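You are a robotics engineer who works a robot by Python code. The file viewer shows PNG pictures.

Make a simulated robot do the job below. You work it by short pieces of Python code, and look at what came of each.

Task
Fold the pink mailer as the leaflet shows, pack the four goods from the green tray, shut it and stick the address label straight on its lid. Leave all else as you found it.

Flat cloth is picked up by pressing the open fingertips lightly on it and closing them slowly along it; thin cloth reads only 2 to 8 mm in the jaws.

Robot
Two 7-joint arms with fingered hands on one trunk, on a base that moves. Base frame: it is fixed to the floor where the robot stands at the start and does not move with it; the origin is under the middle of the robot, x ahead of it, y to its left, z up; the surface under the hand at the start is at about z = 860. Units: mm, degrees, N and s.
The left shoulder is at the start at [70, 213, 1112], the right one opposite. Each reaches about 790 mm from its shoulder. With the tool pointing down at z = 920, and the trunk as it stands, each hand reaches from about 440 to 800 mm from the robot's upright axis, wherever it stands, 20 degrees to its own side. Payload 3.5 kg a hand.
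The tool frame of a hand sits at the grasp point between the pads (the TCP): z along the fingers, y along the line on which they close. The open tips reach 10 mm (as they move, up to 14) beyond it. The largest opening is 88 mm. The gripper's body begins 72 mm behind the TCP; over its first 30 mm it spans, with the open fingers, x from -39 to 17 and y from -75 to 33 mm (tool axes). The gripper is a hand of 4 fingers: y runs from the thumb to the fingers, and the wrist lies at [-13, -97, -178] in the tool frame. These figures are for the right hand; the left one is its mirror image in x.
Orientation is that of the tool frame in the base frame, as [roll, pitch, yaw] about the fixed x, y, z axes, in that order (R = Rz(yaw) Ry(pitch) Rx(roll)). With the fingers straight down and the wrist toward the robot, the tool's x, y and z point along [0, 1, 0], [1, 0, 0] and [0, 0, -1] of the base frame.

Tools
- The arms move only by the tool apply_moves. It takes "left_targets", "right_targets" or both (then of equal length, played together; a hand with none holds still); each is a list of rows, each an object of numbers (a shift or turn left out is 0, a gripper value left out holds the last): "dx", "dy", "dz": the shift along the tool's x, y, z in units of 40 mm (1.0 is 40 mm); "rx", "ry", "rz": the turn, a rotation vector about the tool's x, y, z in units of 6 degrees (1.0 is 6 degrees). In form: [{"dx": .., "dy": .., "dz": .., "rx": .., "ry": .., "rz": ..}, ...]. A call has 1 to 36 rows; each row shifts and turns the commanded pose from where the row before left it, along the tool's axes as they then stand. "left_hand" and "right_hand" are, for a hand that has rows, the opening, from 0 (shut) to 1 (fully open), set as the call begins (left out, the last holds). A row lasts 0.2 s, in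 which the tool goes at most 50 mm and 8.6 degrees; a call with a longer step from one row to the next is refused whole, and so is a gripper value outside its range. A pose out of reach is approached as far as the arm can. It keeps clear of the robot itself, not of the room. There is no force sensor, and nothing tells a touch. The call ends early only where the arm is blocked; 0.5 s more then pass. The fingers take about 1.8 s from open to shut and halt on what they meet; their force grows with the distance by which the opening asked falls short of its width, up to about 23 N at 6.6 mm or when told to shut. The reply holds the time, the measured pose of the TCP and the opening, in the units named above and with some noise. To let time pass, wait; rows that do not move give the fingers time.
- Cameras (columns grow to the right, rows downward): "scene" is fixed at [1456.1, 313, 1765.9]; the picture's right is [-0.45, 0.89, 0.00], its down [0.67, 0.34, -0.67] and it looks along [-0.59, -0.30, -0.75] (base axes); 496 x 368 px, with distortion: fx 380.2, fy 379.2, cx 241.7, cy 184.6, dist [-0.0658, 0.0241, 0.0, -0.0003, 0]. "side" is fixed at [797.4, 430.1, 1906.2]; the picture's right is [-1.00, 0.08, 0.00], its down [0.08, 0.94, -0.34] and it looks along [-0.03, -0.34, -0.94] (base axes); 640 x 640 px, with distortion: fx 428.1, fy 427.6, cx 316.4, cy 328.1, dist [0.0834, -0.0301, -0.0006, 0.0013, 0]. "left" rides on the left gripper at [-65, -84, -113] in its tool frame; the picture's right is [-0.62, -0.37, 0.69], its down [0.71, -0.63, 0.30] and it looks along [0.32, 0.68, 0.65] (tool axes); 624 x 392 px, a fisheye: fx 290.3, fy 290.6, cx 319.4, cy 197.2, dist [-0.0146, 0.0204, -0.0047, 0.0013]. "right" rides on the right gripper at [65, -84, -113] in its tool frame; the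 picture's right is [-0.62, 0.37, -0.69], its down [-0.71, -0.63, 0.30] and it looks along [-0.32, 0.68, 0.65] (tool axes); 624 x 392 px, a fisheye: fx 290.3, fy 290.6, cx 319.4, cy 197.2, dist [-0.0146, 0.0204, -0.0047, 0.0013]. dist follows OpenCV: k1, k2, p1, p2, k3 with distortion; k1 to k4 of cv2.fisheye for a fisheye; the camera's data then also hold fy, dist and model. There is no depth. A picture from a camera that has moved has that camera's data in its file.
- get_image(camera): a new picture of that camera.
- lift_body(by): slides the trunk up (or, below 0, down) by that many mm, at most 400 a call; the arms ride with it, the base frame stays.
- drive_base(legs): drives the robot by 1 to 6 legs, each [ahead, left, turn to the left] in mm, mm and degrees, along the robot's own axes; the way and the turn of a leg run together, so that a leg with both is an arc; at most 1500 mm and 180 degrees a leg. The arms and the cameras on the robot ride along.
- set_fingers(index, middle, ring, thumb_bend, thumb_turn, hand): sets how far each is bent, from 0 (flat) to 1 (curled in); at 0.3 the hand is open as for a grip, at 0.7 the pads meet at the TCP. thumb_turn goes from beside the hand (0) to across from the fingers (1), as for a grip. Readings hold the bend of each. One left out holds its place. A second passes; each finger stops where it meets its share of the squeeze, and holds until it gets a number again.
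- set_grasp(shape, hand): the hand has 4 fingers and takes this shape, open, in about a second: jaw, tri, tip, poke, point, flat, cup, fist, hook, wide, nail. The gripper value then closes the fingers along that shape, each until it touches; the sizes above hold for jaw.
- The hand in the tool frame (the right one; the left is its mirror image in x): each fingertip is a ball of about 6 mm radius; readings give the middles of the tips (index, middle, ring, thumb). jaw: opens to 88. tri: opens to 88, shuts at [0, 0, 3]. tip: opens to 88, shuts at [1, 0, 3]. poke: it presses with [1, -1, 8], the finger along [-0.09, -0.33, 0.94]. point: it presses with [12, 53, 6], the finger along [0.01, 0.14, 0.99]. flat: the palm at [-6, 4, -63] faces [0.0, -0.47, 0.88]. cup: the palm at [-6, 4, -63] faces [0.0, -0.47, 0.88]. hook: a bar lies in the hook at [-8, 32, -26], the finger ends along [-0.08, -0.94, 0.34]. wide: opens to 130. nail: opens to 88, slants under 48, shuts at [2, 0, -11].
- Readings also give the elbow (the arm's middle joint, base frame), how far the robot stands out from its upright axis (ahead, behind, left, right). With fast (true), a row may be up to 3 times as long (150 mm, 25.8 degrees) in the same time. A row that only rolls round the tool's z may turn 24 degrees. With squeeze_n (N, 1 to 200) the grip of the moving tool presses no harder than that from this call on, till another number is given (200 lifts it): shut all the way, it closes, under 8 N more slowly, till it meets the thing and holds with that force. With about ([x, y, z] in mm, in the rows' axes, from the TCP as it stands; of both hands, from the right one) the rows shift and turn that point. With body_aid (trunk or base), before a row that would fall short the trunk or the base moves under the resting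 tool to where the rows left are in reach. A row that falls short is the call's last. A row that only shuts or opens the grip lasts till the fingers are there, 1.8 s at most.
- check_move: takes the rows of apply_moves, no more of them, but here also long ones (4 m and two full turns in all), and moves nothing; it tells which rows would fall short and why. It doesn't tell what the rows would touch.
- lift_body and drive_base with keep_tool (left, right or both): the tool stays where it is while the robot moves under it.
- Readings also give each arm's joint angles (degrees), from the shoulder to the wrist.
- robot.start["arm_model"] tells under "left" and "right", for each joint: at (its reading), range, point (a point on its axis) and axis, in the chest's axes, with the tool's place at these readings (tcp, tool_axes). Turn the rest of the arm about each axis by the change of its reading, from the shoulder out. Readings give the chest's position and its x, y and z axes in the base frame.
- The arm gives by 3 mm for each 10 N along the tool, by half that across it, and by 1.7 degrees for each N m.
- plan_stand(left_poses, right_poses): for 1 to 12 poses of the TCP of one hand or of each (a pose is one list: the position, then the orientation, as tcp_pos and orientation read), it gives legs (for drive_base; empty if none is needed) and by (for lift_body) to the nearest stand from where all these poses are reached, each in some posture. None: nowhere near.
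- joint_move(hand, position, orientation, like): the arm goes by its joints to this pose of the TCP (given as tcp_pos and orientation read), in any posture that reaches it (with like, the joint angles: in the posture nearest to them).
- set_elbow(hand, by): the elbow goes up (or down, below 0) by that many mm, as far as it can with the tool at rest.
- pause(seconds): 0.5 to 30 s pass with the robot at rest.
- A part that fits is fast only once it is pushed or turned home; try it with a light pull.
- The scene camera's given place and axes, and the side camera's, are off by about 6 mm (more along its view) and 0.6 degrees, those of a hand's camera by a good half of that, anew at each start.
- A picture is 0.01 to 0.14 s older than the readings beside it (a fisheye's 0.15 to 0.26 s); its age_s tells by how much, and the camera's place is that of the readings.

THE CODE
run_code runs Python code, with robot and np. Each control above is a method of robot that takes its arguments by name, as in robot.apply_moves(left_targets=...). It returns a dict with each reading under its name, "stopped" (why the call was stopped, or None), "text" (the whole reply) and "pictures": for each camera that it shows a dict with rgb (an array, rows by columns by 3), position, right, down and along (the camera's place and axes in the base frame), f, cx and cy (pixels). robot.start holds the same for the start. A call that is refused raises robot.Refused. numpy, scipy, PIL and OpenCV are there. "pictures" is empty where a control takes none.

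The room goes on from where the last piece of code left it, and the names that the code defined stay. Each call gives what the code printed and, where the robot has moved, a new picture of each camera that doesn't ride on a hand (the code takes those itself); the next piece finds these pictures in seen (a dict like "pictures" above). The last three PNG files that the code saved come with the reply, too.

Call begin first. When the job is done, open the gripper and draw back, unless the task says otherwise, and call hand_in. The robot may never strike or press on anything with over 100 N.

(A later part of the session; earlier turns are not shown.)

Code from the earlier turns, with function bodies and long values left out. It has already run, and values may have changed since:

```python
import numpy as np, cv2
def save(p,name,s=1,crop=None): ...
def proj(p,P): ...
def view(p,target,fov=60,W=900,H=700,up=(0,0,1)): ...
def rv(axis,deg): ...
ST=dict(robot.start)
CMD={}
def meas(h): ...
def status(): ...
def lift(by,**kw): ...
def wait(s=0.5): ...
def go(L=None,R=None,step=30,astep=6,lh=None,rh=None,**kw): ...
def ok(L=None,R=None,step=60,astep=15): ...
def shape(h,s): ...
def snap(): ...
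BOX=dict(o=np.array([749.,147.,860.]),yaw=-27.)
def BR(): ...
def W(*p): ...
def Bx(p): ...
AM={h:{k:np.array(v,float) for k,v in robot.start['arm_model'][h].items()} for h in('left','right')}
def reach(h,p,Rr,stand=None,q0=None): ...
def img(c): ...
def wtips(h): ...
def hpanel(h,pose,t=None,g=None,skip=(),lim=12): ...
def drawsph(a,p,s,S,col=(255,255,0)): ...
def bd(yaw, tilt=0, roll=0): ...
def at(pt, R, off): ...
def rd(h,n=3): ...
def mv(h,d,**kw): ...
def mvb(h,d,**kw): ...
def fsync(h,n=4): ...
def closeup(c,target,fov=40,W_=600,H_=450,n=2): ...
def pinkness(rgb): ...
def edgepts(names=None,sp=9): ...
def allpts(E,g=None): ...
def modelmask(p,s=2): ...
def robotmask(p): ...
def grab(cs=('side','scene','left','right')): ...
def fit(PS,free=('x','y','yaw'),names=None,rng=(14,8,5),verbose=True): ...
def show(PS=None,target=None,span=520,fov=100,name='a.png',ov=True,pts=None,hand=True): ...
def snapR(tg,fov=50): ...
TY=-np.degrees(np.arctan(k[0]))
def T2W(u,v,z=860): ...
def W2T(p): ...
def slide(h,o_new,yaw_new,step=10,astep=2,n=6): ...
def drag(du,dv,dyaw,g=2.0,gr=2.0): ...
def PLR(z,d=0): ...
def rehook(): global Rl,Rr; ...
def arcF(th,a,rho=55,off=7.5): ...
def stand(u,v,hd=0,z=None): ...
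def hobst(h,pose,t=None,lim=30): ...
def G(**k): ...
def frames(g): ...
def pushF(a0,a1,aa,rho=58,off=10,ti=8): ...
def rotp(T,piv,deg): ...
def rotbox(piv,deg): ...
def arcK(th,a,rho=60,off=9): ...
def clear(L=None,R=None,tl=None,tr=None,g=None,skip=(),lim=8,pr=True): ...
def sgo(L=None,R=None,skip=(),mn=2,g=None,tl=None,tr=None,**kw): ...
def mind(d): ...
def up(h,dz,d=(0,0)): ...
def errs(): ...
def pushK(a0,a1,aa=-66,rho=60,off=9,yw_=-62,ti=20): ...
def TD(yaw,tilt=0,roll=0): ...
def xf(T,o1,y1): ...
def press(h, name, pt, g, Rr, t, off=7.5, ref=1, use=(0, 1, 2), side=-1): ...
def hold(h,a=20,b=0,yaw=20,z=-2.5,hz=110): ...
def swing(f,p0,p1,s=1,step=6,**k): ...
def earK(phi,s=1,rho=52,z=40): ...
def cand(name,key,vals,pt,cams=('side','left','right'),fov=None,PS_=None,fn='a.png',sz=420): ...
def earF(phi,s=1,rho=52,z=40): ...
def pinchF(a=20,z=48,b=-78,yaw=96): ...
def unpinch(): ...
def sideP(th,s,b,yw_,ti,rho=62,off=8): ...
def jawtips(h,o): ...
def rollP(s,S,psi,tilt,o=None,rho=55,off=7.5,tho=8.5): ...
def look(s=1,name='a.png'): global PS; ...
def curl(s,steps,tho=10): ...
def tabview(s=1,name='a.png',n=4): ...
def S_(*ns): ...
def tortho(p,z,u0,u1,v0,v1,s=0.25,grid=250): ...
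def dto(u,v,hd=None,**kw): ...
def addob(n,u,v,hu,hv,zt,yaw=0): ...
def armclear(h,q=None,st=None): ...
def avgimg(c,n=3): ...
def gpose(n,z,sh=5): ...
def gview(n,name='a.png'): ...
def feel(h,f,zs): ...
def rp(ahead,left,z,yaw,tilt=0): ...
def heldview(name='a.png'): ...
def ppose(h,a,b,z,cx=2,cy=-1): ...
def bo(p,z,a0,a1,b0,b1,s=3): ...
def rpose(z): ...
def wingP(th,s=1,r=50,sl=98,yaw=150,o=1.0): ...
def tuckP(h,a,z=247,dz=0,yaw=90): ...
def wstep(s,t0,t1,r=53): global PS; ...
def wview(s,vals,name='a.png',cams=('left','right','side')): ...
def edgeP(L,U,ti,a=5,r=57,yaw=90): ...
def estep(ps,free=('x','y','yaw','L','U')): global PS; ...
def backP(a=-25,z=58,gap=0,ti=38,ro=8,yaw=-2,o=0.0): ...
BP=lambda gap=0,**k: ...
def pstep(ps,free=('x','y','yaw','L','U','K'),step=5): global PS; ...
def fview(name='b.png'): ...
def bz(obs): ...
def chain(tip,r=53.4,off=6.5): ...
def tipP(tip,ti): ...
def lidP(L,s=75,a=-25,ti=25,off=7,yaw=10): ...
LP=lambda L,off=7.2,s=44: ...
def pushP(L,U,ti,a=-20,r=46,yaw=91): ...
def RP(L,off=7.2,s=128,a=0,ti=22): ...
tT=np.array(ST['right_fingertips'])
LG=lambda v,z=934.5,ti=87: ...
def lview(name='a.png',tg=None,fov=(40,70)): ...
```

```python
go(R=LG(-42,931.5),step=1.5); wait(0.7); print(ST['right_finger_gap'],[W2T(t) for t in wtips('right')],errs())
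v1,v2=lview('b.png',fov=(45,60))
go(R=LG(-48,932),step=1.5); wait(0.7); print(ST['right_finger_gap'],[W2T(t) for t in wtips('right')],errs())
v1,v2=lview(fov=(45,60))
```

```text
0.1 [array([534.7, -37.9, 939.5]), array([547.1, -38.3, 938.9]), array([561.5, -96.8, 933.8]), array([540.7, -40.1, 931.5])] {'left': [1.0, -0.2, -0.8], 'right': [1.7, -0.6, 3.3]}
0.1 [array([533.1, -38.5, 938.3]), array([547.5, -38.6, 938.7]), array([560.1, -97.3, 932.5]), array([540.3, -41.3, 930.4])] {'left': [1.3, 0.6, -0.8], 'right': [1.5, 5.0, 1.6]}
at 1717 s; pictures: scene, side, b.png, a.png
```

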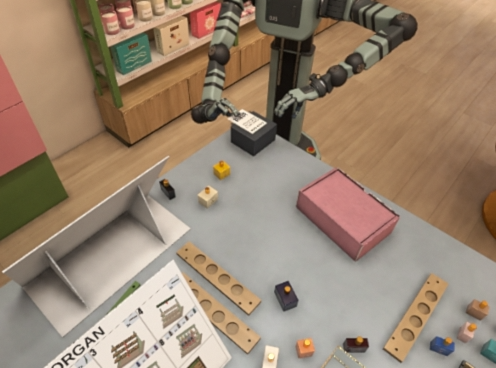

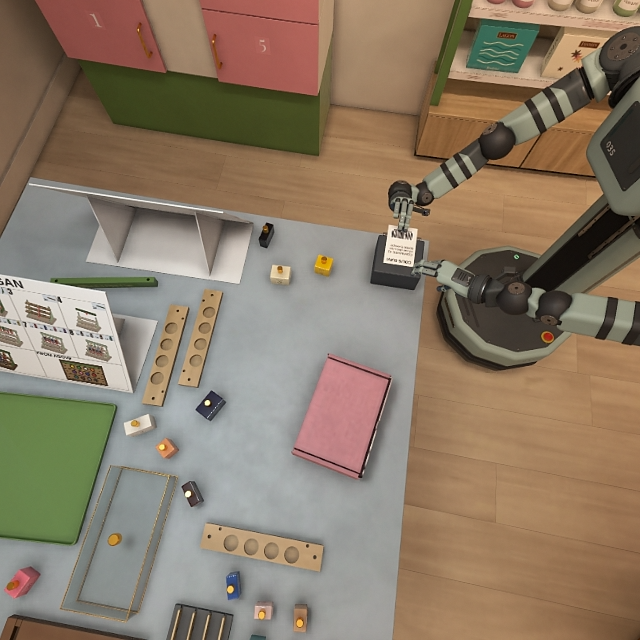

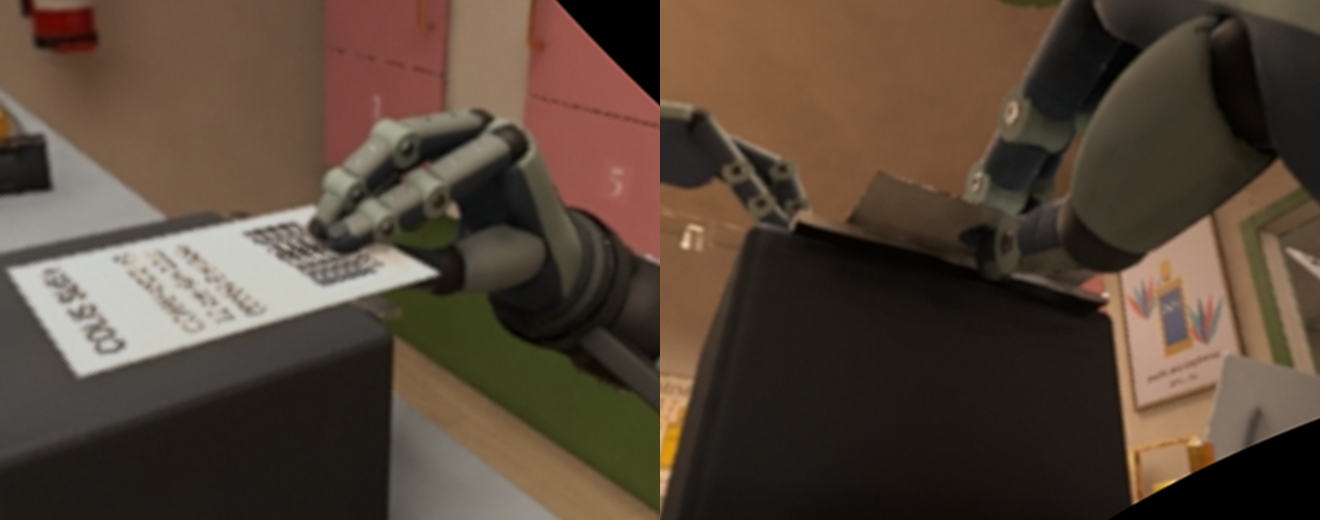

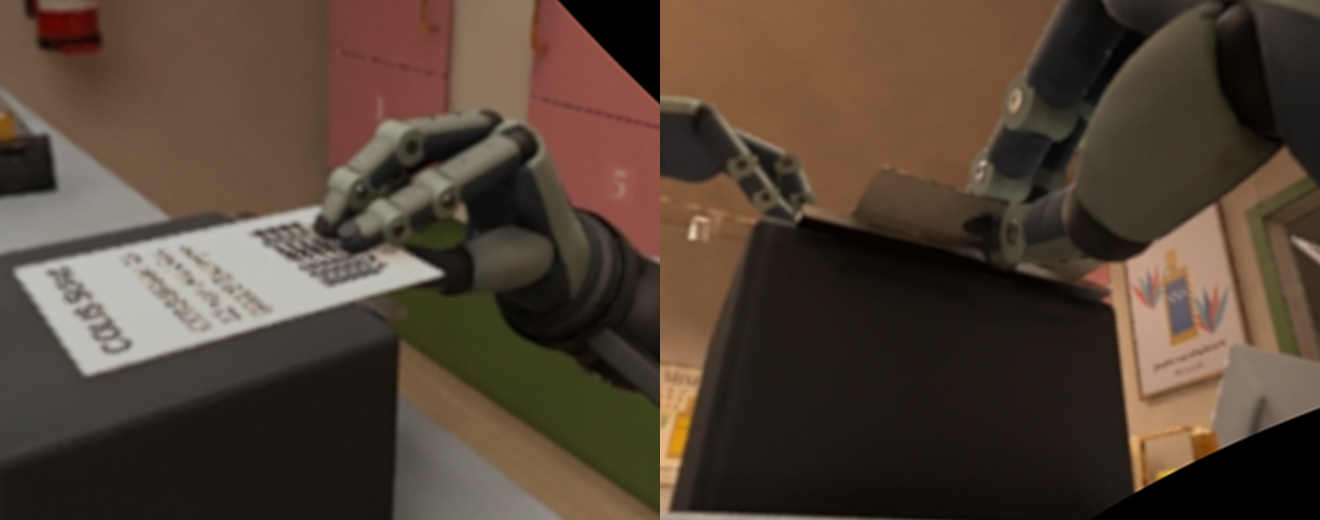

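```python
go(R=LG(-42.5,933),step=2); wait(0.5); print(errs()['right'])
for z in (936,939,942):
    go(R=LG(-42.5,z),step=1.5); wait(0.5); print(z,errs()['right'],[W2T(t).round(1).tolist() for t in wtips('right')[[0,1,3]]])
    if errs()['right'][2]<-4: break
v1,v2=lview(fov=(45,60))
```

```text
[1.8, 1.1, 2.5]
936 [0.9, 0.6, 0.2] [[532.7, -37.1, 938.9], [548.4, -37.8, 939.8], [541.1, -39.8, 930.8]]
939 [0.6, -2.1, 0.0] [[531.9, -41.0, 939.4], [548.8, -40.4, 942.6], [541.5, -42.5, 933.6]]
942 [2.4, -0.4, -0.4] [[533.2, -38.9, 942.0], [550.1, -38.4, 945.2], [542.8, -40.4, 936.2]]
at 1722 s; pictures: scene, side, a.png
```

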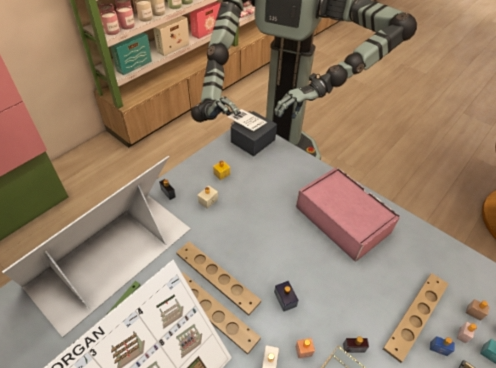

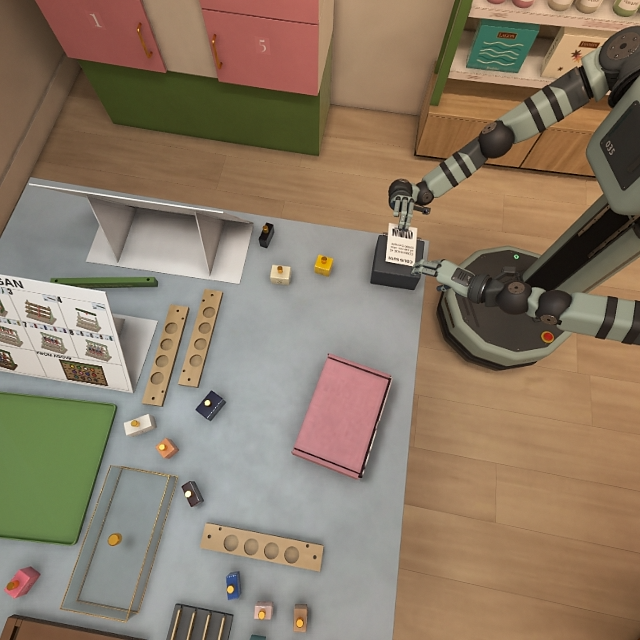

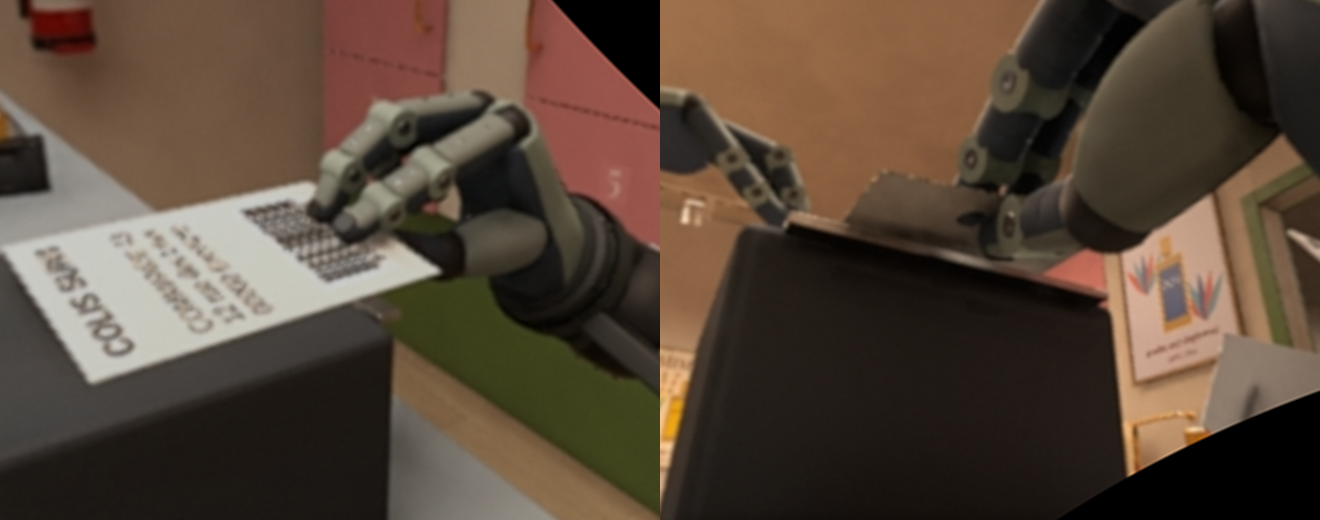

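```python
go(R=LG(-42.5,952),step=2); wait(1); print(errs()['right'],np.array(ST['right_fingertips'])); v1,v2=lview('b.png',T2W(540,-10,945),fov=(55,75))
go(R=LG(-42.5,975),step=3); wait(1.5); print(errs()['right'],np.array(ST['right_fingertips'])); v1,v2=lview('a.png',T2W(540,-10,965),fov=(55,75))
```

```text
[0.7, -0.7, -0.3] [[  8.8   0.6   3.2]
 [ -8.3   5.5   3.4]
 [-20.8  -3.8 -54.3]
 [ -0.9  -5.3   2.1]]
[1.9, -0.1, -0.4] [[  5.1   2.    2.6]
 [ -8.3   5.5   3.4]
 [-20.8  -3.8 -54.3]
 [ -0.9  -5.3   2.1]]
at 1728 s; pictures: scene, side, b.png, a.png
```

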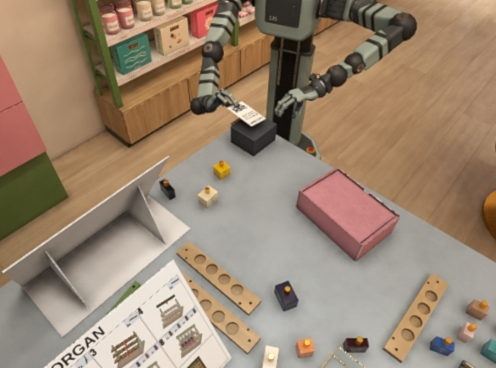

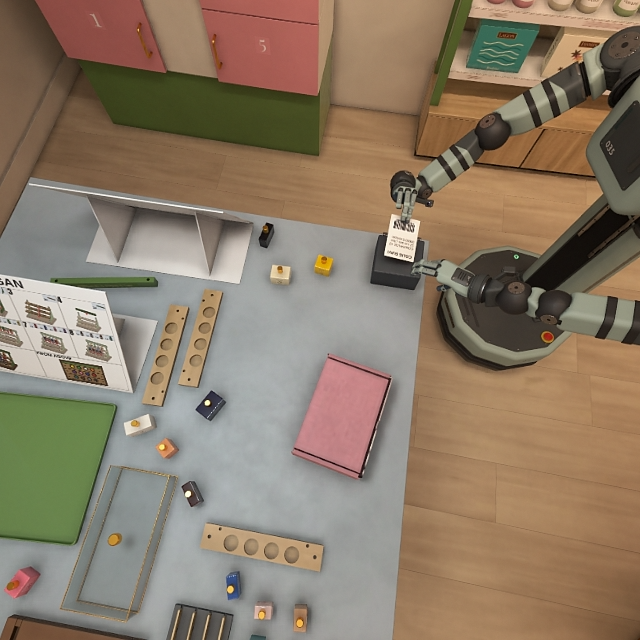

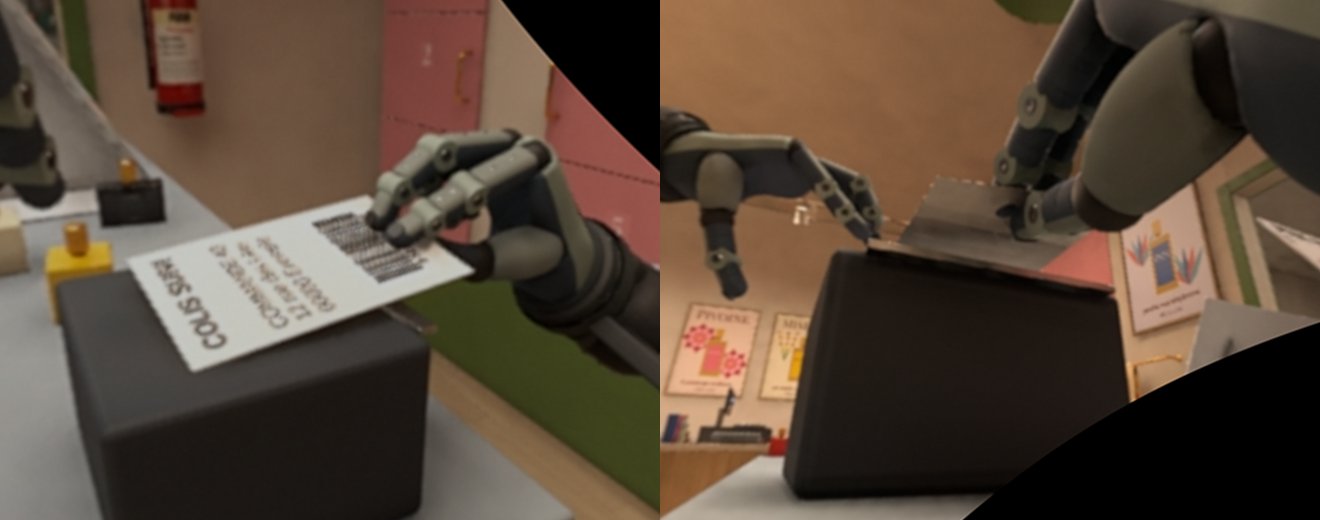

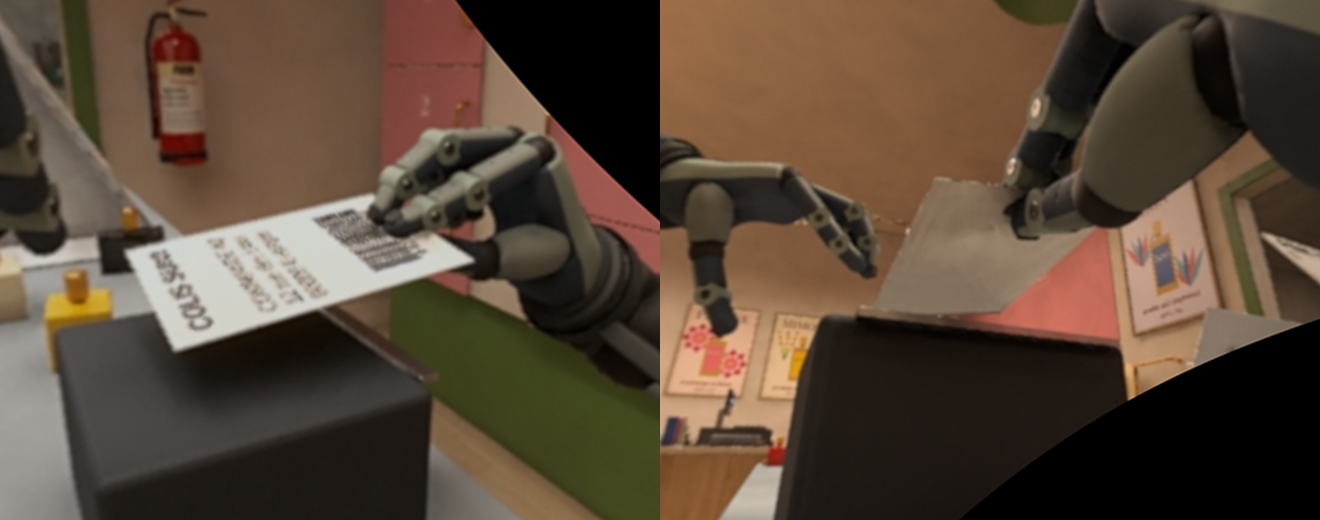

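```python
from scipy.optimize import least_squares
from scipy.spatial.transform import Rotation as Rot
LW,LL=76.0,114.6
LC=np.array([[-LW/2,LL/2,0],[LW/2,LL/2,0],[LW/2,-LL/2,0],[-LW/2,-LL/2,0]])  # x right, y toward the heading
def lcorn(lab): return LC@lab[1].T+lab[0]
def ladd(lab,x): return (lab[0]+x[:3],Rot.from_rotvec(np.radians(x[3:])).as_matrix()@lab[1])
lab=(T2W(540,6,970),rv([0,0,1],TY))
obs=[(v1,1,(126,252)),(v1,0,(175,351)),(v1,3,(474,261)),(v2,0,(213,307)),(v2,1,(340,313)),(v2,3,(277,179))]
so=least_squares(lambda x:np.concatenate([proj(p,lcorn(ladd(lab,x))[i])-uv for p,i,uv in obs]),np.zeros(6)); lab=ladd(lab,so.x); print(so.fun.round(1))
def lfit(lab,ps,rng=(5,3,2),sg=None,verbose=True,mask=None):
    E=[];T=[]
    for i in range(4):
        a,b=LC[i],LC[(i+1)%4]; l=np.linalg.norm(b-a)
        for t in np.linspace(4,l-4,int(l/4)): E.append(a+(b-a)*t/l); d=(b-a)/l; T.append([-d[1],d[0],0])
    E=np.array(E);T=np.array(T)
    for rg in rng:
        obs=[]
        for p in ps:
            g=p['rgb'].astype(np.float32).min(-1); X=E@lab[1].T+lab[0]; u=proj(p,X); tg=proj(p,X+np.cross(T,[0,0,1])@lab[1].T)-u; o=proj(p,X+T@lab[1].T)-u
            n=np.c_[-tg[:,1],tg[:,0]]; n/=np.linalg.norm(n,axis=1)[:,None]+1e-9; n*=np.sign((n*o).sum(1))[:,None]; sc=p['f']/np.linalg.norm(X-p['position'],axis=1); I=[];U=[]
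            for i in range(len(X)):
                r=max(rg*sc[i],2.2); t=np.linspace(-r,r,41); q=(u[i]+t[:,None]*n[i]).astype(np.float32)
                if q.min()<1 or q[:,0].max()>g.shape[1]-2 or q[:,1].max()>g.shape[0]-2: continue
                v=cv2.remap(g,q[None,:,0],q[None,:,1],cv2.INTER_LINEAR)[0]; k=int(np.argmax(v[:21])); hi=v[k]; lo=v[-6:].mean()
                if hi<140 or hi-lo<35: continue
                m=(hi+lo)/2; j=k+int(np.argmax(v[k:]<m))
                if j<=k: continue
                I.append(i); U.append(np.r_[u[i]+(t[j-1]+(t[j]-t[j-1])*(v[j-1]-m)/(v[j-1]-v[j]))*n[i],n[i]])
            if I: obs.append((p,np.array(I),np.array(U),np.maximum(sc[I],0.8)))
        def rs(x):
            l=ladd(lab,x); X=E@l[1].T+l[0]
            return np.concatenate([((proj(p,X[I])-U[:,:2])*U[:,2:]).sum(1)/sc for p,I,U,sc in obs]+[x*(np.array(sg) if sg is not None else 0.05)])
        so=least_squares(rs,np.zeros(6),loss='cauchy',f_scale=0.7); lab=ladd(lab,so.x)
    if verbose: print('label fit n',[len(o[1]) for o in obs],'med',np.median(np.abs(so.fun)).round(2))
    return lab
def lrel(lab):
    p,R_=meas('right'); return (R_.T@(lab[0]-p),R_.T@lab[1])
def labs(rel,pose=None):
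    p,R_=pose or meas('right'); return (p+R_@rel[0],R_@rel[1])
def ldesc(rel): print('centre in tool',rel[0].round(1),'long axis',rel[1][:,1].round(3),'normal',rel[1][:,2].round(3))
def lshow(lab,ps,name='a.png',half=85,pts=None):
    ims=[]
    for p in ps:
        v=view(p,lab[0],np.degrees(2*np.arctan(half/np.linalg.norm(p['position']-lab[0]))),1320//len(ps),480,up=lab[1][:,1] if p['position'][2]>1800 else (0,0,1)); a=v['rgb'].copy()
        for q in lcorn(lab): cv2.drawMarker(a,tuple(np.round(proj(v,q)).astype(int).tolist()),(255,0,0),cv2.MARKER_CROSS,9,1)
        if pts is not None:
            for q in pts: cv2.drawMarker(a,tuple(np.round(proj(v,q)).astype(int).tolist()),(0,0,255),cv2.MARKER_CROSS,9,1)
        ims.append(a)
    save(np.hstack(ims),name)
ldesc(lrel(lab))
ps=[avgimg(c,2) for c in ('left','side','scene')]; lab=lfit(lab,ps); rel=lrel(lab); ldesc(rel)
wait(10); ps=[avgimg(c,2) for c in ('left','side','scene')]; lab=lfit(lab,ps); rel=lrel(lab); ldesc(rel); print(np.array(ST['right_fingertips']))
lshow(lab,ps[:2]+[img('right')])
```

```text
[-0.7  0.5 -1.3 -4.4  1.9  1.4 -4.8  7.   1.4 -0.8  1.5 -1.3]
centre in tool [-0.3 -4.6 46.6] long axis [-0. -0.  1.] normal [0.1 1.  0. ]
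label fit n [61, 87, 85] med 0.19
centre in tool [-2.2 -4.6 49.4] long axis [-0.  -0.1  1. ] normal [0.2 1.  0.1]
label fit n [72, 86, 86] med 0.2
centre in tool [ 0.1 -7.3 48.7] long axis [ 0.  -0.1  1. ] normal [0.2 1.  0.1]
[[  8.9   2.1   3.1]
 [ -7.6   4.6   2.8]
 [-20.8  -3.8 -54.3]
 [  0.1  -4.4   2.3]]
at 1738 s; pictures: scene, side, a.png
```

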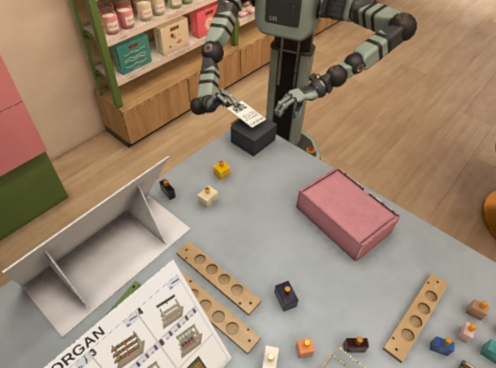

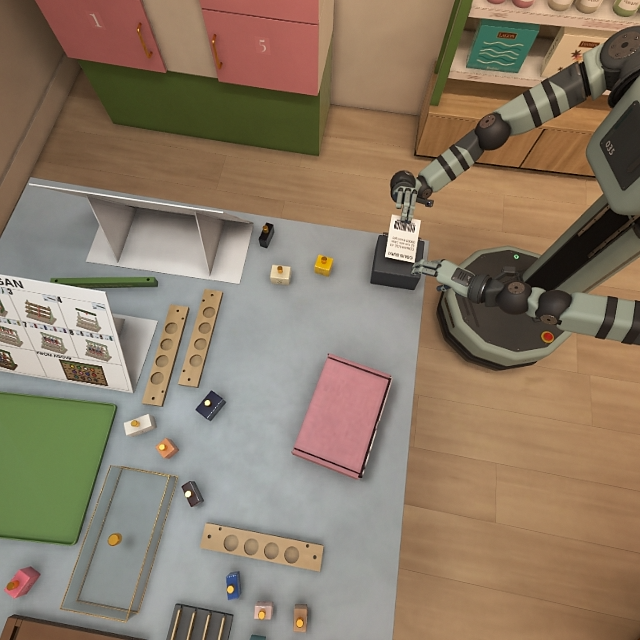

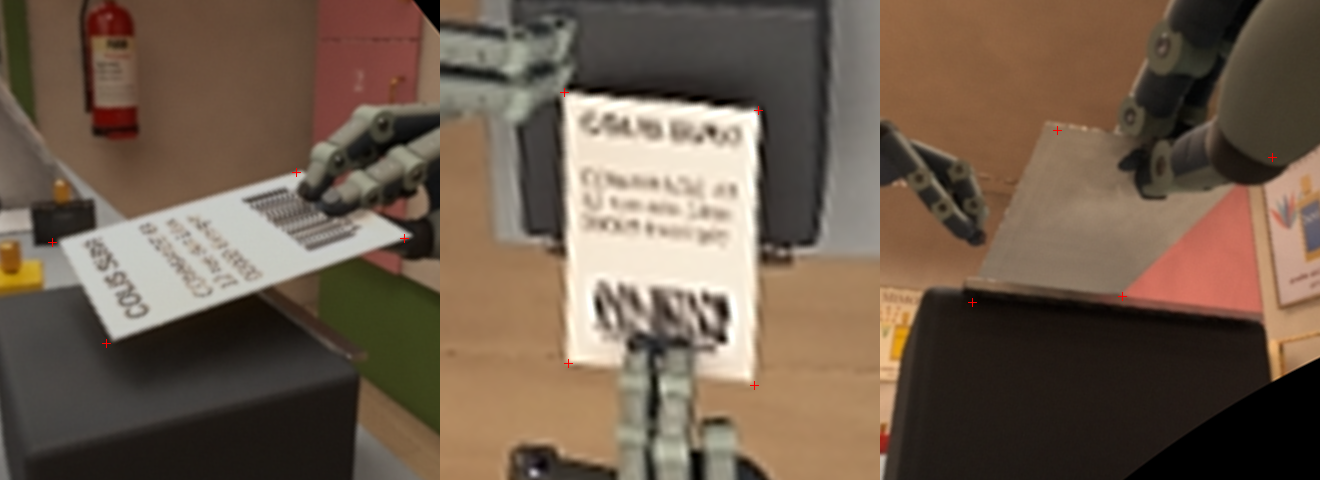

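```python
tT=np.array(ST['right_fingertips'])
sgo(L=[(T2W(440,170,1090),TD(-10,10))],R=[LG(-60,1040,80)],step=20,tr=tT)
sgo(R=[(T2W(545,-110,1100),TD(70,40)),rp(520,-200,1130,25,0)],L=[(T2W(420,180,1100),TD(-10,5)),rp(480,260,1120,-35)],step=20,astep=5,tr=tT); wait(0.5)
print(ST['right_finger_gap'],np.array(ST['right_fingertips']))
p=img('right'); save(view(p,labs(rel)[0],80,800,600)['rgb'],'a.png')
def labtarget(th,dz=0,a=19,b=60.5,zl=79.6):
    R_=BR()@rv([1,0,0],-th); return (W(a,b,zl+dz)-R_@np.array([0,LL/2,0]),R_)
def handfor(labt,rel):
    R_=labt[1]@rel[1].T; return (labt[0]-R_@rel[0],R_)
bh=BOX['yaw']+90-TY; c=W2T(BOX['o']); res=[]
HP=handfor(labtarget(18),rel); print(Bx(HP[0]),BR().T@HP[1][:,2],hpanel('right',HP,tT))
LPZ=lambda b,z,a=19,ti=25,yaw=10:at((a,b,z),bd(yaw,ti),(0,0,3))
for du in (580,620,660):
  for ang in (-20,-33):
    for dh in (0,8):
      for cz in (1080,1160):
        a=np.radians(bh+ang); u,v=c[0]-du*np.cos(a),c[1]-du*np.sin(a); st=stand(u,v,bh+ang+dh,cz)
        m,q=reach('right',*HP,st,[120,25,55,100,40,60,-25]); m2,q2=reach('right',HP[0]+BR()@np.array([0,-40,30]),HP[1],st,q)
        ml,ql=reach('left',*LPZ(45,90),st,ST['left_joint angles']); res.append((round(min(m,m2,ml)),du,ang,dh,cz,round(m),round(m2),round(ml),round(u),round(v),q.round().tolist(),armclear('right',q,st)))
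for r in sorted(res,key=lambda r:-r[0])[:6]: print(r)
```

```text
0.1 [[  7.9   1.2   2.7]
 [ -7.6   4.6   2.8]
 [-20.8  -3.8 -54.3]
 [ -0.8  -5.3   1.4]]
[ 18.8 -40.3 114. ] [ 0.   1.  -0.2] {'F': (9.1, 31)}
(10, 660, -20, 0, 1080, 10, 11, 34, 53, 793, [117.0, -13.0, 8.0, 99.0, -13.0, 98.0, -6.0], {'table': 27})
(7, 660, -20, 0, 1160, 8, 7, 32, 53, 793, [102.0, -15.0, 4.0, 88.0, -11.0, 102.0, -4.0], {'table': 27})
(6, 660, -33, 8, 1080, 6, 7, 24, 143, 913, [116.0, -17.0, -12.0, 103.0, -3.0, 103.0, 26.0], {'table': 27})
(5, 620, -20, 0, 1080, 10, 5, 44, 88, 773, [119.0, -11.0, 14.0, 108.0, -1.0, 105.0, 0.0], {'table': 27})
(3, 660, -33, 0, 1160, 3, 4, 39, 143, 913, [100.0, -20.0, -7.0, 84.0, 9.0, 101.0, 30.0], {'table': 27})
(2, 620, -33, 0, 1080, 2, 6, 48, 172, 885, [119.0, -21.0, -0.0, 105.0, 9.0, 104.0, 30.0], {'table': 27})
at 1747 s; pictures: scene, side, a.png
```

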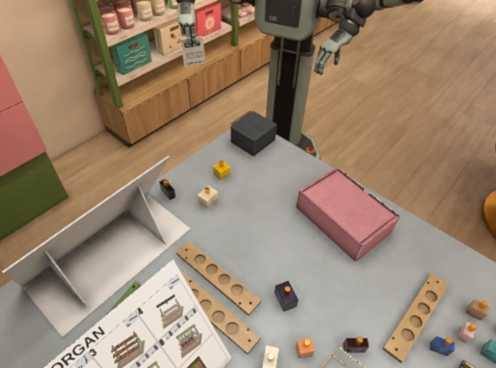

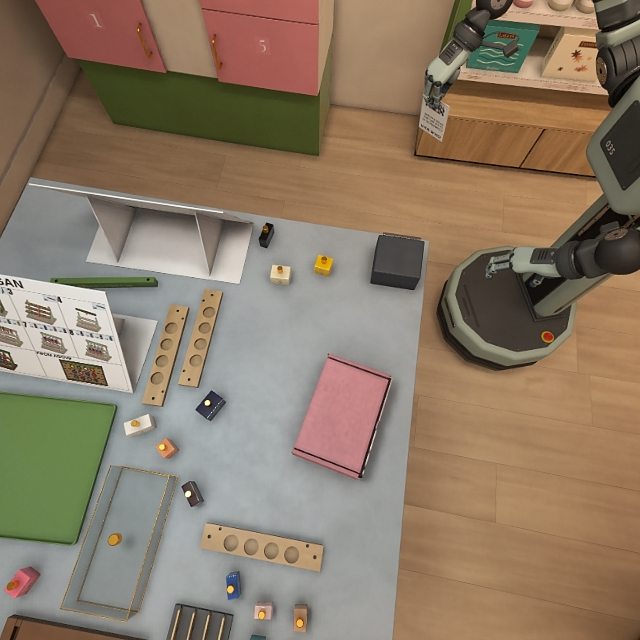

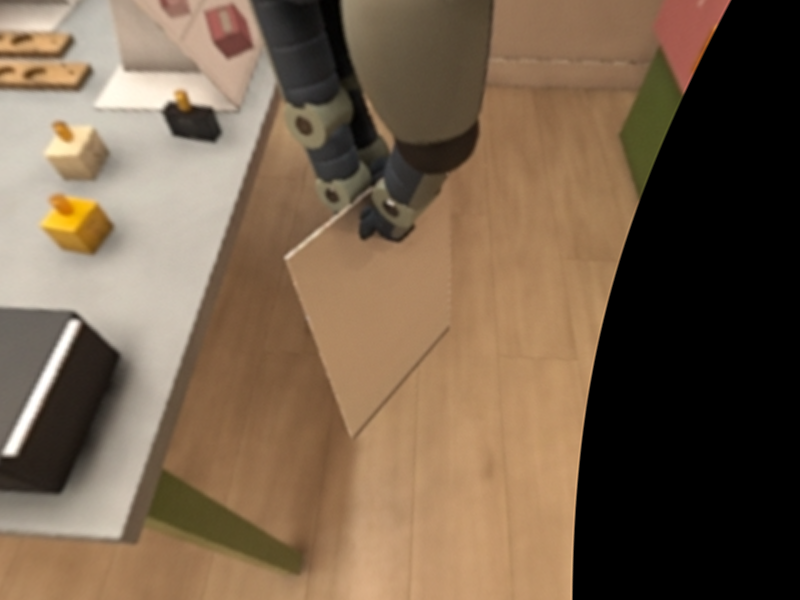

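```python
print(AM['right']['range'].tolist())
res=[]
HP2=handfor(labtarget(26),rel)
for du in (620,680,730):
  for ang in (-5,-18,-30):
    for dh in (-15,0,10):
      for cz in (1020,1090):
        a=np.radians(bh+ang); u,v=c[0]-du*np.cos(a),c[1]-du*np.sin(a); st=stand(u,v,bh+ang+dh,cz)
        m,q=max([reach('right',*HP,st,q0) for q0 in ([120,25,55,100,40,60,-25],[80,20,80,70,-50,-20,-85])],key=lambda t:t[0]); 
        if m<8: continue
        m2,q2=reach('right',HP2[0]+BR()@np.array([0,-40,30]),HP2[1],st,q)
        ml,ql=reach('left',*LPZ(45,90),st,ST['left_joint angles']); res.append((round(min(m,m2,ml)),du,ang,dh,cz,round(m),round(m2),round(ml),round(u),round(v),q.round().tolist(),armclear('right',q,st)))
for r in sorted(res,key=lambda r:-r[0])[:8]: print(r)
```

```text
[[-66.0, 170.0], [-23.0, 147.0], [-147.0, 147.0], [2.0, 144.0], [-84.0, 84.0], [-115.0, 115.0], [-172.0, 172.0]]
(32, 680, -30, -15, 1020, 32, 43, 55, 104, 900, [78.0, 9.0, 76.0, 73.0, -49.0, 20.0, -99.0], {'table': 24})
(28, 620, -30, -15, 1020, 28, 36, 50, 150, 861, [77.0, 16.0, 74.0, 92.0, -56.0, 26.0, -111.0], {'table': 22})
(28, 680, -30, -15, 1090, 28, 40, 63, 104, 900, [68.0, 5.0, 76.0, 63.0, -53.0, 12.0, -101.0], {'table': 24})
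(27, 680, -30, 0, 1020, 27, 36, 34, 104, 900, [77.0, 32.0, 75.0, 91.0, -57.0, 26.0, -109.0], {'table': 22})
(26, 680, -18, -15, 1020, 26, 36, 55, 24, 783, [76.0, 4.0, 75.0, 74.0, -58.0, 34.0, -113.0], {'table': 21})
(24, 620, -30, -15, 1090, 24, 33, 53, 150, 861, [67.0, 13.0, 74.0, 83.0, -60.0, 17.0, -114.0], {'table': 23})
(23, 730, -30, -15, 1020, 23, 36, 44, 66, 932, [77.0, 0.0, 79.0, 52.0, -44.0, 11.0, -91.0], {'table': 24})
(22, 680, -18, -15, 1090, 22, 28, 57, 24, 783, [66.0, 0.0, 76.0, 64.0, -62.0, 25.0, -114.0], {'table': 22})
at 1747 s; pictures: none, as the robot has not moved
```

```python
dto(20,-150,0); dto(60,880); print(ST['right_finger_gap'],np.array(ST['right_fingertips'])); dto(115,890,bh-45)
lift(1070-ST['chest position'][2]); status()
p=img('right'); save(view(p,labs(rel)[0],80,800,600)['rgb'],'a.png')
H1=handfor(labtarget(22,70),rel); H0=(H1[0]+BR()@np.array([20,-60,50.]),bd(100,45))
print(ok(R=[H0,H1,handfor(labtarget(22,15),rel),handfor(labtarget(16,0),rel)]), ok(L=[LPZ(60,150,-110,20,25),LPZ(45,90)]))
print(clear(R=[H0,H1],tr=tT))
```

```text
base [-15.0, -148.6, -14.8]
  table uv [  23.8 -147.4] 0.1 None
base [279.1, 826.7, -14.3]
  table uv [ 56.4 870.7] 0.6 None
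0.1 [[  9.7  -0.8   2.9]
 [ -6.    4.4   3.5]
 [-20.8  -3.8 -54.3]
 [  1.2  -5.1   1.8]]
base [344.7, 834.3, -70.7]
  table uv [117.8 895. ] -55.8 None
left [ 743.9  470.1 1038. ] [179.9  -0.3 -15.6] gap 72.5 err [0. 0. 0.] j [149  60  57 107  62 -23 -70] elb [ 828  824 1206]
right [ 323.6  280.7 1051. ] [179.9  -0.1  43.9] gap 0.1 err [0. 0. 0.] j [156  39  40 105  42 -23 -46] elb [  39  530 1281]
base [344.7, 834.3, -70.8] chest [343.3, 832.7, 1070.5] t 1761.6
True True
{}
at 1762 s; pictures: scene, side, a.png
```

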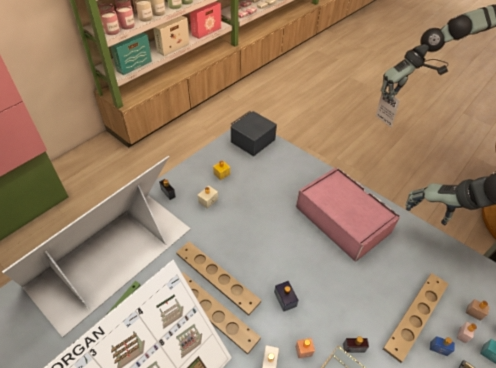

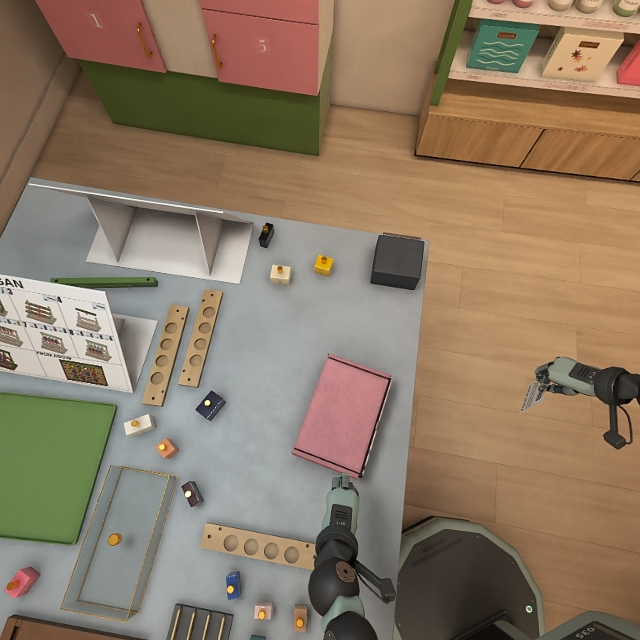

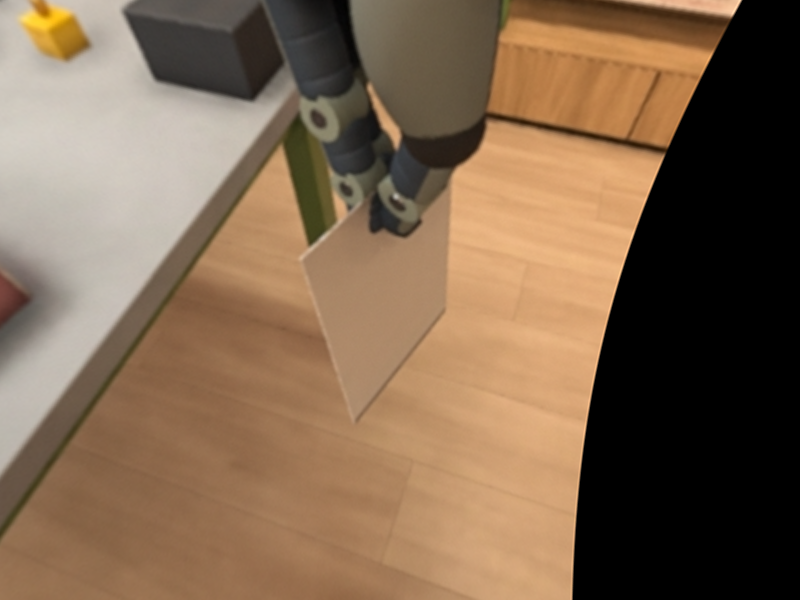

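```python
PS=grab(('side','scene','left')); fit(PS,free=('x','y','yaw'),rng=(6,4))
# roll estimate from the fingertips
rel0=rel; Rr=rv([0,0,1],-6); rel=(Rr@rel0[0],Rr@rel0[1]); ldesc(rel)
H1=handfor(labtarget(22,60),rel); H0=(H1[0]+BR()@np.array([20,-60,60.]),bd(100,45))
LO=LPZ(75,135,-85,25,15)
sgo(R=[H0,H1],L=[LPZ(40,165,-120,15,25),LO],step=30,astep=7,tr=tT,lh=0); wait(0.5); print(armclear('right'),armclear('left'),errs())
ps=[avgimg(c,2) for c in ('left','side','scene')]; lab=lfit(labs(rel),ps,rng=(10,6,3,2)); rel=lrel(lab); ldesc(rel); print(np.array(ST['right_fingertips']))
print(Bx(lcorn(lab)).round(1))
lshow(lab,ps[:2]+[img('right')])
```

```text
fit {'x': (720.0, 0.2), 'y': (283.9, 0.3), 'yaw': (-115.2, 0.1)} n [197, 219, 118] med 0.4
centre in tool [-0.7 -7.3 48.7] long axis [-0.  -0.1  1. ] normal [0.3 1.  0.1]
{} {} {'left': [1.1, -1.2, 0.8], 'right': [-0.3, -0.5, 0.2]}
label fit n [65, 86, 86] med 0.23
centre in tool [-0.  -5.3 49.4] long axis [-0.  -0.1  1. ] normal [0.2 1.  0.1]
[[  8.2   0.6   3.4]
 [ -7.1   4.1   3.8]
 [-20.8  -3.8 -54.3]
 [ -0.2  -4.6   2.1]]
[[-18.3  63.2 144.8]
 [ 57.7  61.8 142.6]
 [ 56.8 -46.  181.4]
 [-19.1 -44.6 183.6]]
at 1767 s; pictures: scene, side, a.png
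```

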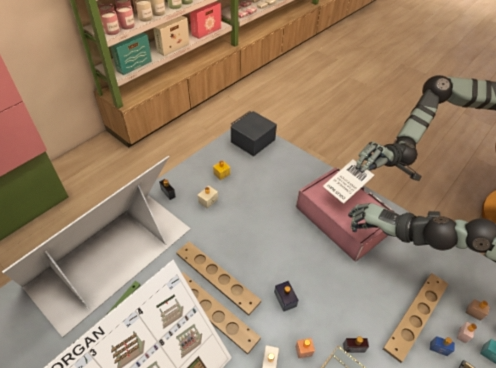

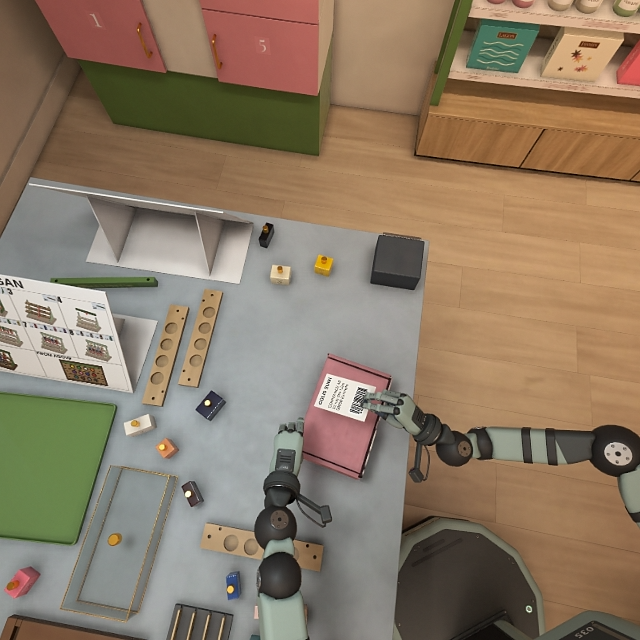

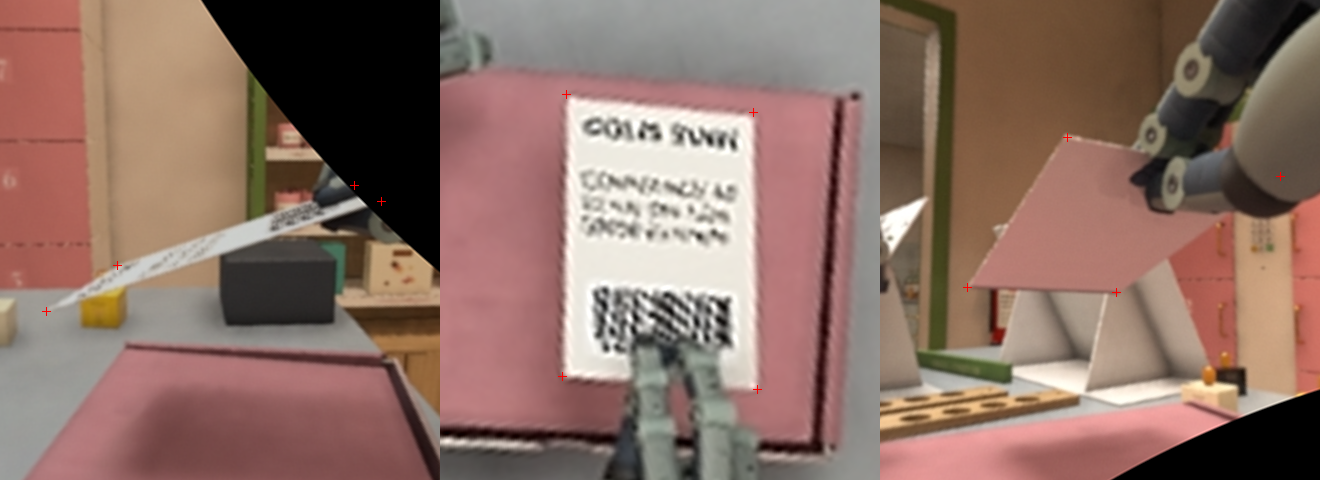

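```python
H=handfor(labtarget(18,7),rel); print(hpanel('right',H,tT))
go(R=H,L=LPZ(70,120,-75,25,15),step=12,astep=4); wait(0.5); print(errs(),armclear('right'))
ps=[avgimg(c,2) for c in ('left','side','scene')]; lab=lfit(labs(rel),ps,rng=(6,3,2)); rel=lrel(lab); ldesc(rel); print(np.array(ST['right_fingertips']))
print(Bx(lcorn(lab)).round(1))
lshow(lab,ps[:2]+[img('right')])
```

```text
{}
{'left': [0.9, -0.4, -0.3], 'right': [-0.0, -0.3, 0.4]} {'table': 39}
label fit n [77, 87, 86] med 0.17
centre in tool [-1.3 -6.7 48.3] long axis [-0.  -0.1  1. ] normal [0.2 1.  0.1]
[[  8.2   0.6   3.4]
 [ -7.1   4.1   3.8]
 [-20.8  -3.8 -54.3]
 [  0.1  -3.5   2.5]]
[[-17.5  59.1  85.1]
 [ 58.5  58.6  84.6]
 [ 58.  -49.9 121.7]
 [-18.  -49.3 122.2]]
at 1769 s; pictures: scene, side, a.png
```

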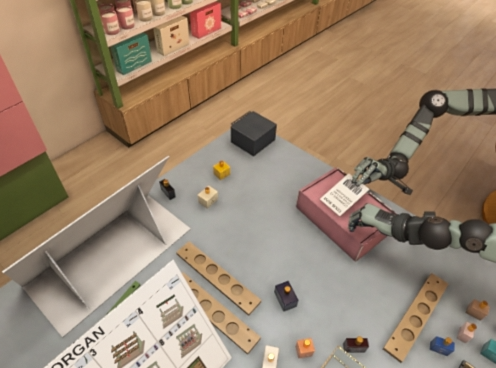

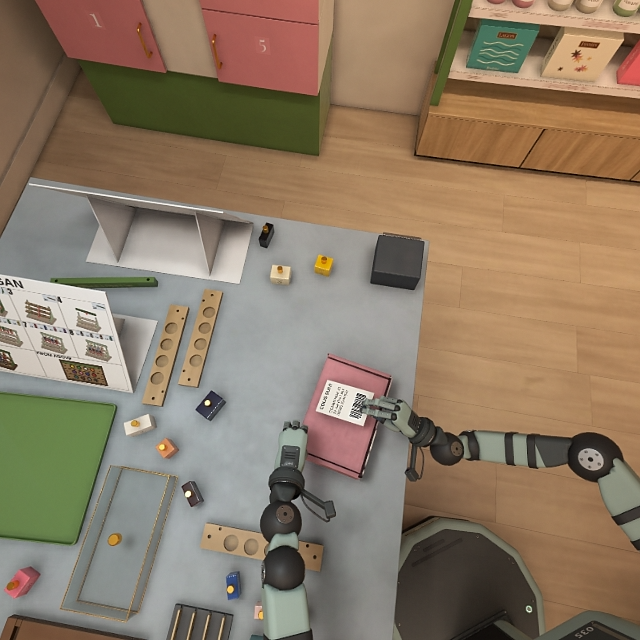

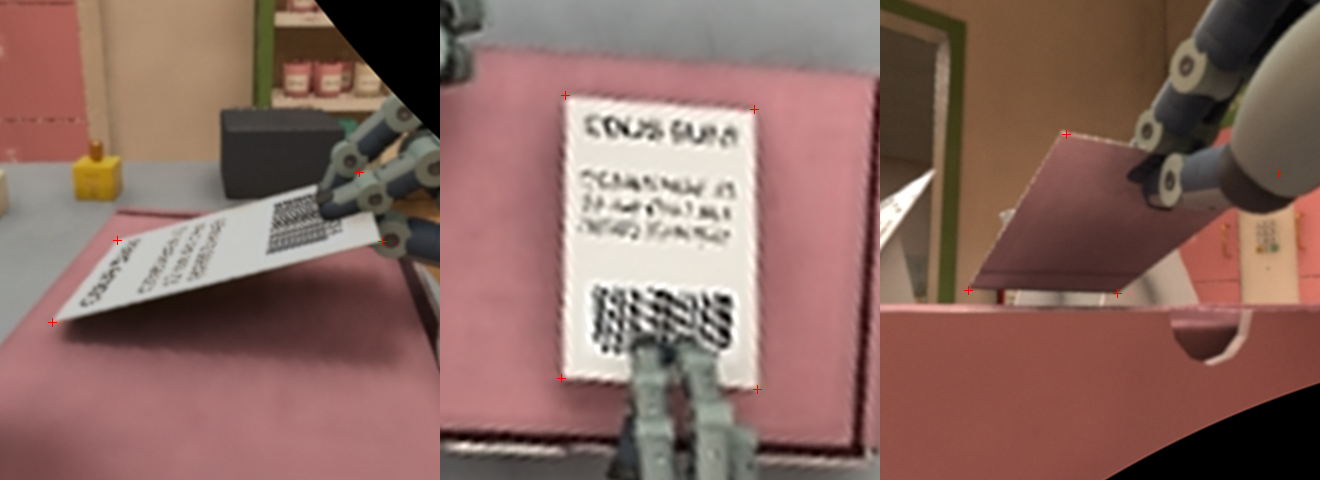

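```python
p_,R_=CMD['right']
for dz in (6,12,16,20): print(dz,hpanel('right',(p_-[0,0,dz],R_),tT,lim=20))
H=(p_+BR()@np.array([-1,1,-6.]),R_); H2=(p_+BR()@np.array([-1,-1,-16.]),R_)
go(R=[H,H2],step=3); wait(0.5); print(errs())
ps=[avgimg(c,2) for c in ('left','side','scene')]
lab=lfit(labtarget(13),ps,rng=(6,3,2)); rel=lrel(lab); ldesc(rel); print(np.array(ST['right_fingertips']),Bx(wtips('right')))
print(Bx(lcorn(lab)).round(1))
lshow(lab,ps[:2]+[img('right')])
```

```text
6 {'F': (12.0, 31), 'L': (18.2, 31), 'U': (18.2, 31)}
12 {'F': (6.0, 31), 'L': (12.4, 32), 'U': (12.4, 32)}
16 {'F': (2.1, 31), 'L': (8.4, 32), 'U': (8.4, 32)}
20 {'F': (-1.8, 31), 'L': (4.4, 32), 'U': (4.4, 32)}
{'left': [0.8, -0.4, -0.3], 'right': [-0.6, -1.2, 0.6]}
label fit n [77, 86, 86] med 0.16
centre in tool [ 0.5 -2.9 48.8] long axis [0. 0. 1.] normal [ 0.2  1.  -0. ]
[[  8.2   0.6   3.4]
 [ -7.1   4.1   3.8]
 [-20.8  -3.8 -54.3]
 [ -0.2  -4.7   1.8]] [[ 12.  -38.  106.9]
 [ 27.7 -37.8 106.9]
 [ 38.4 -97.  110. ]
 [ 19.  -41.3 100.5]]
[[-17.8  61.1  78. ]
 [ 58.2  60.2  78.7]
 [ 56.8 -51.3 104.8]
 [-19.2 -50.5 104.2]]
at 1772 s; pictures: scene, side, a.png
```

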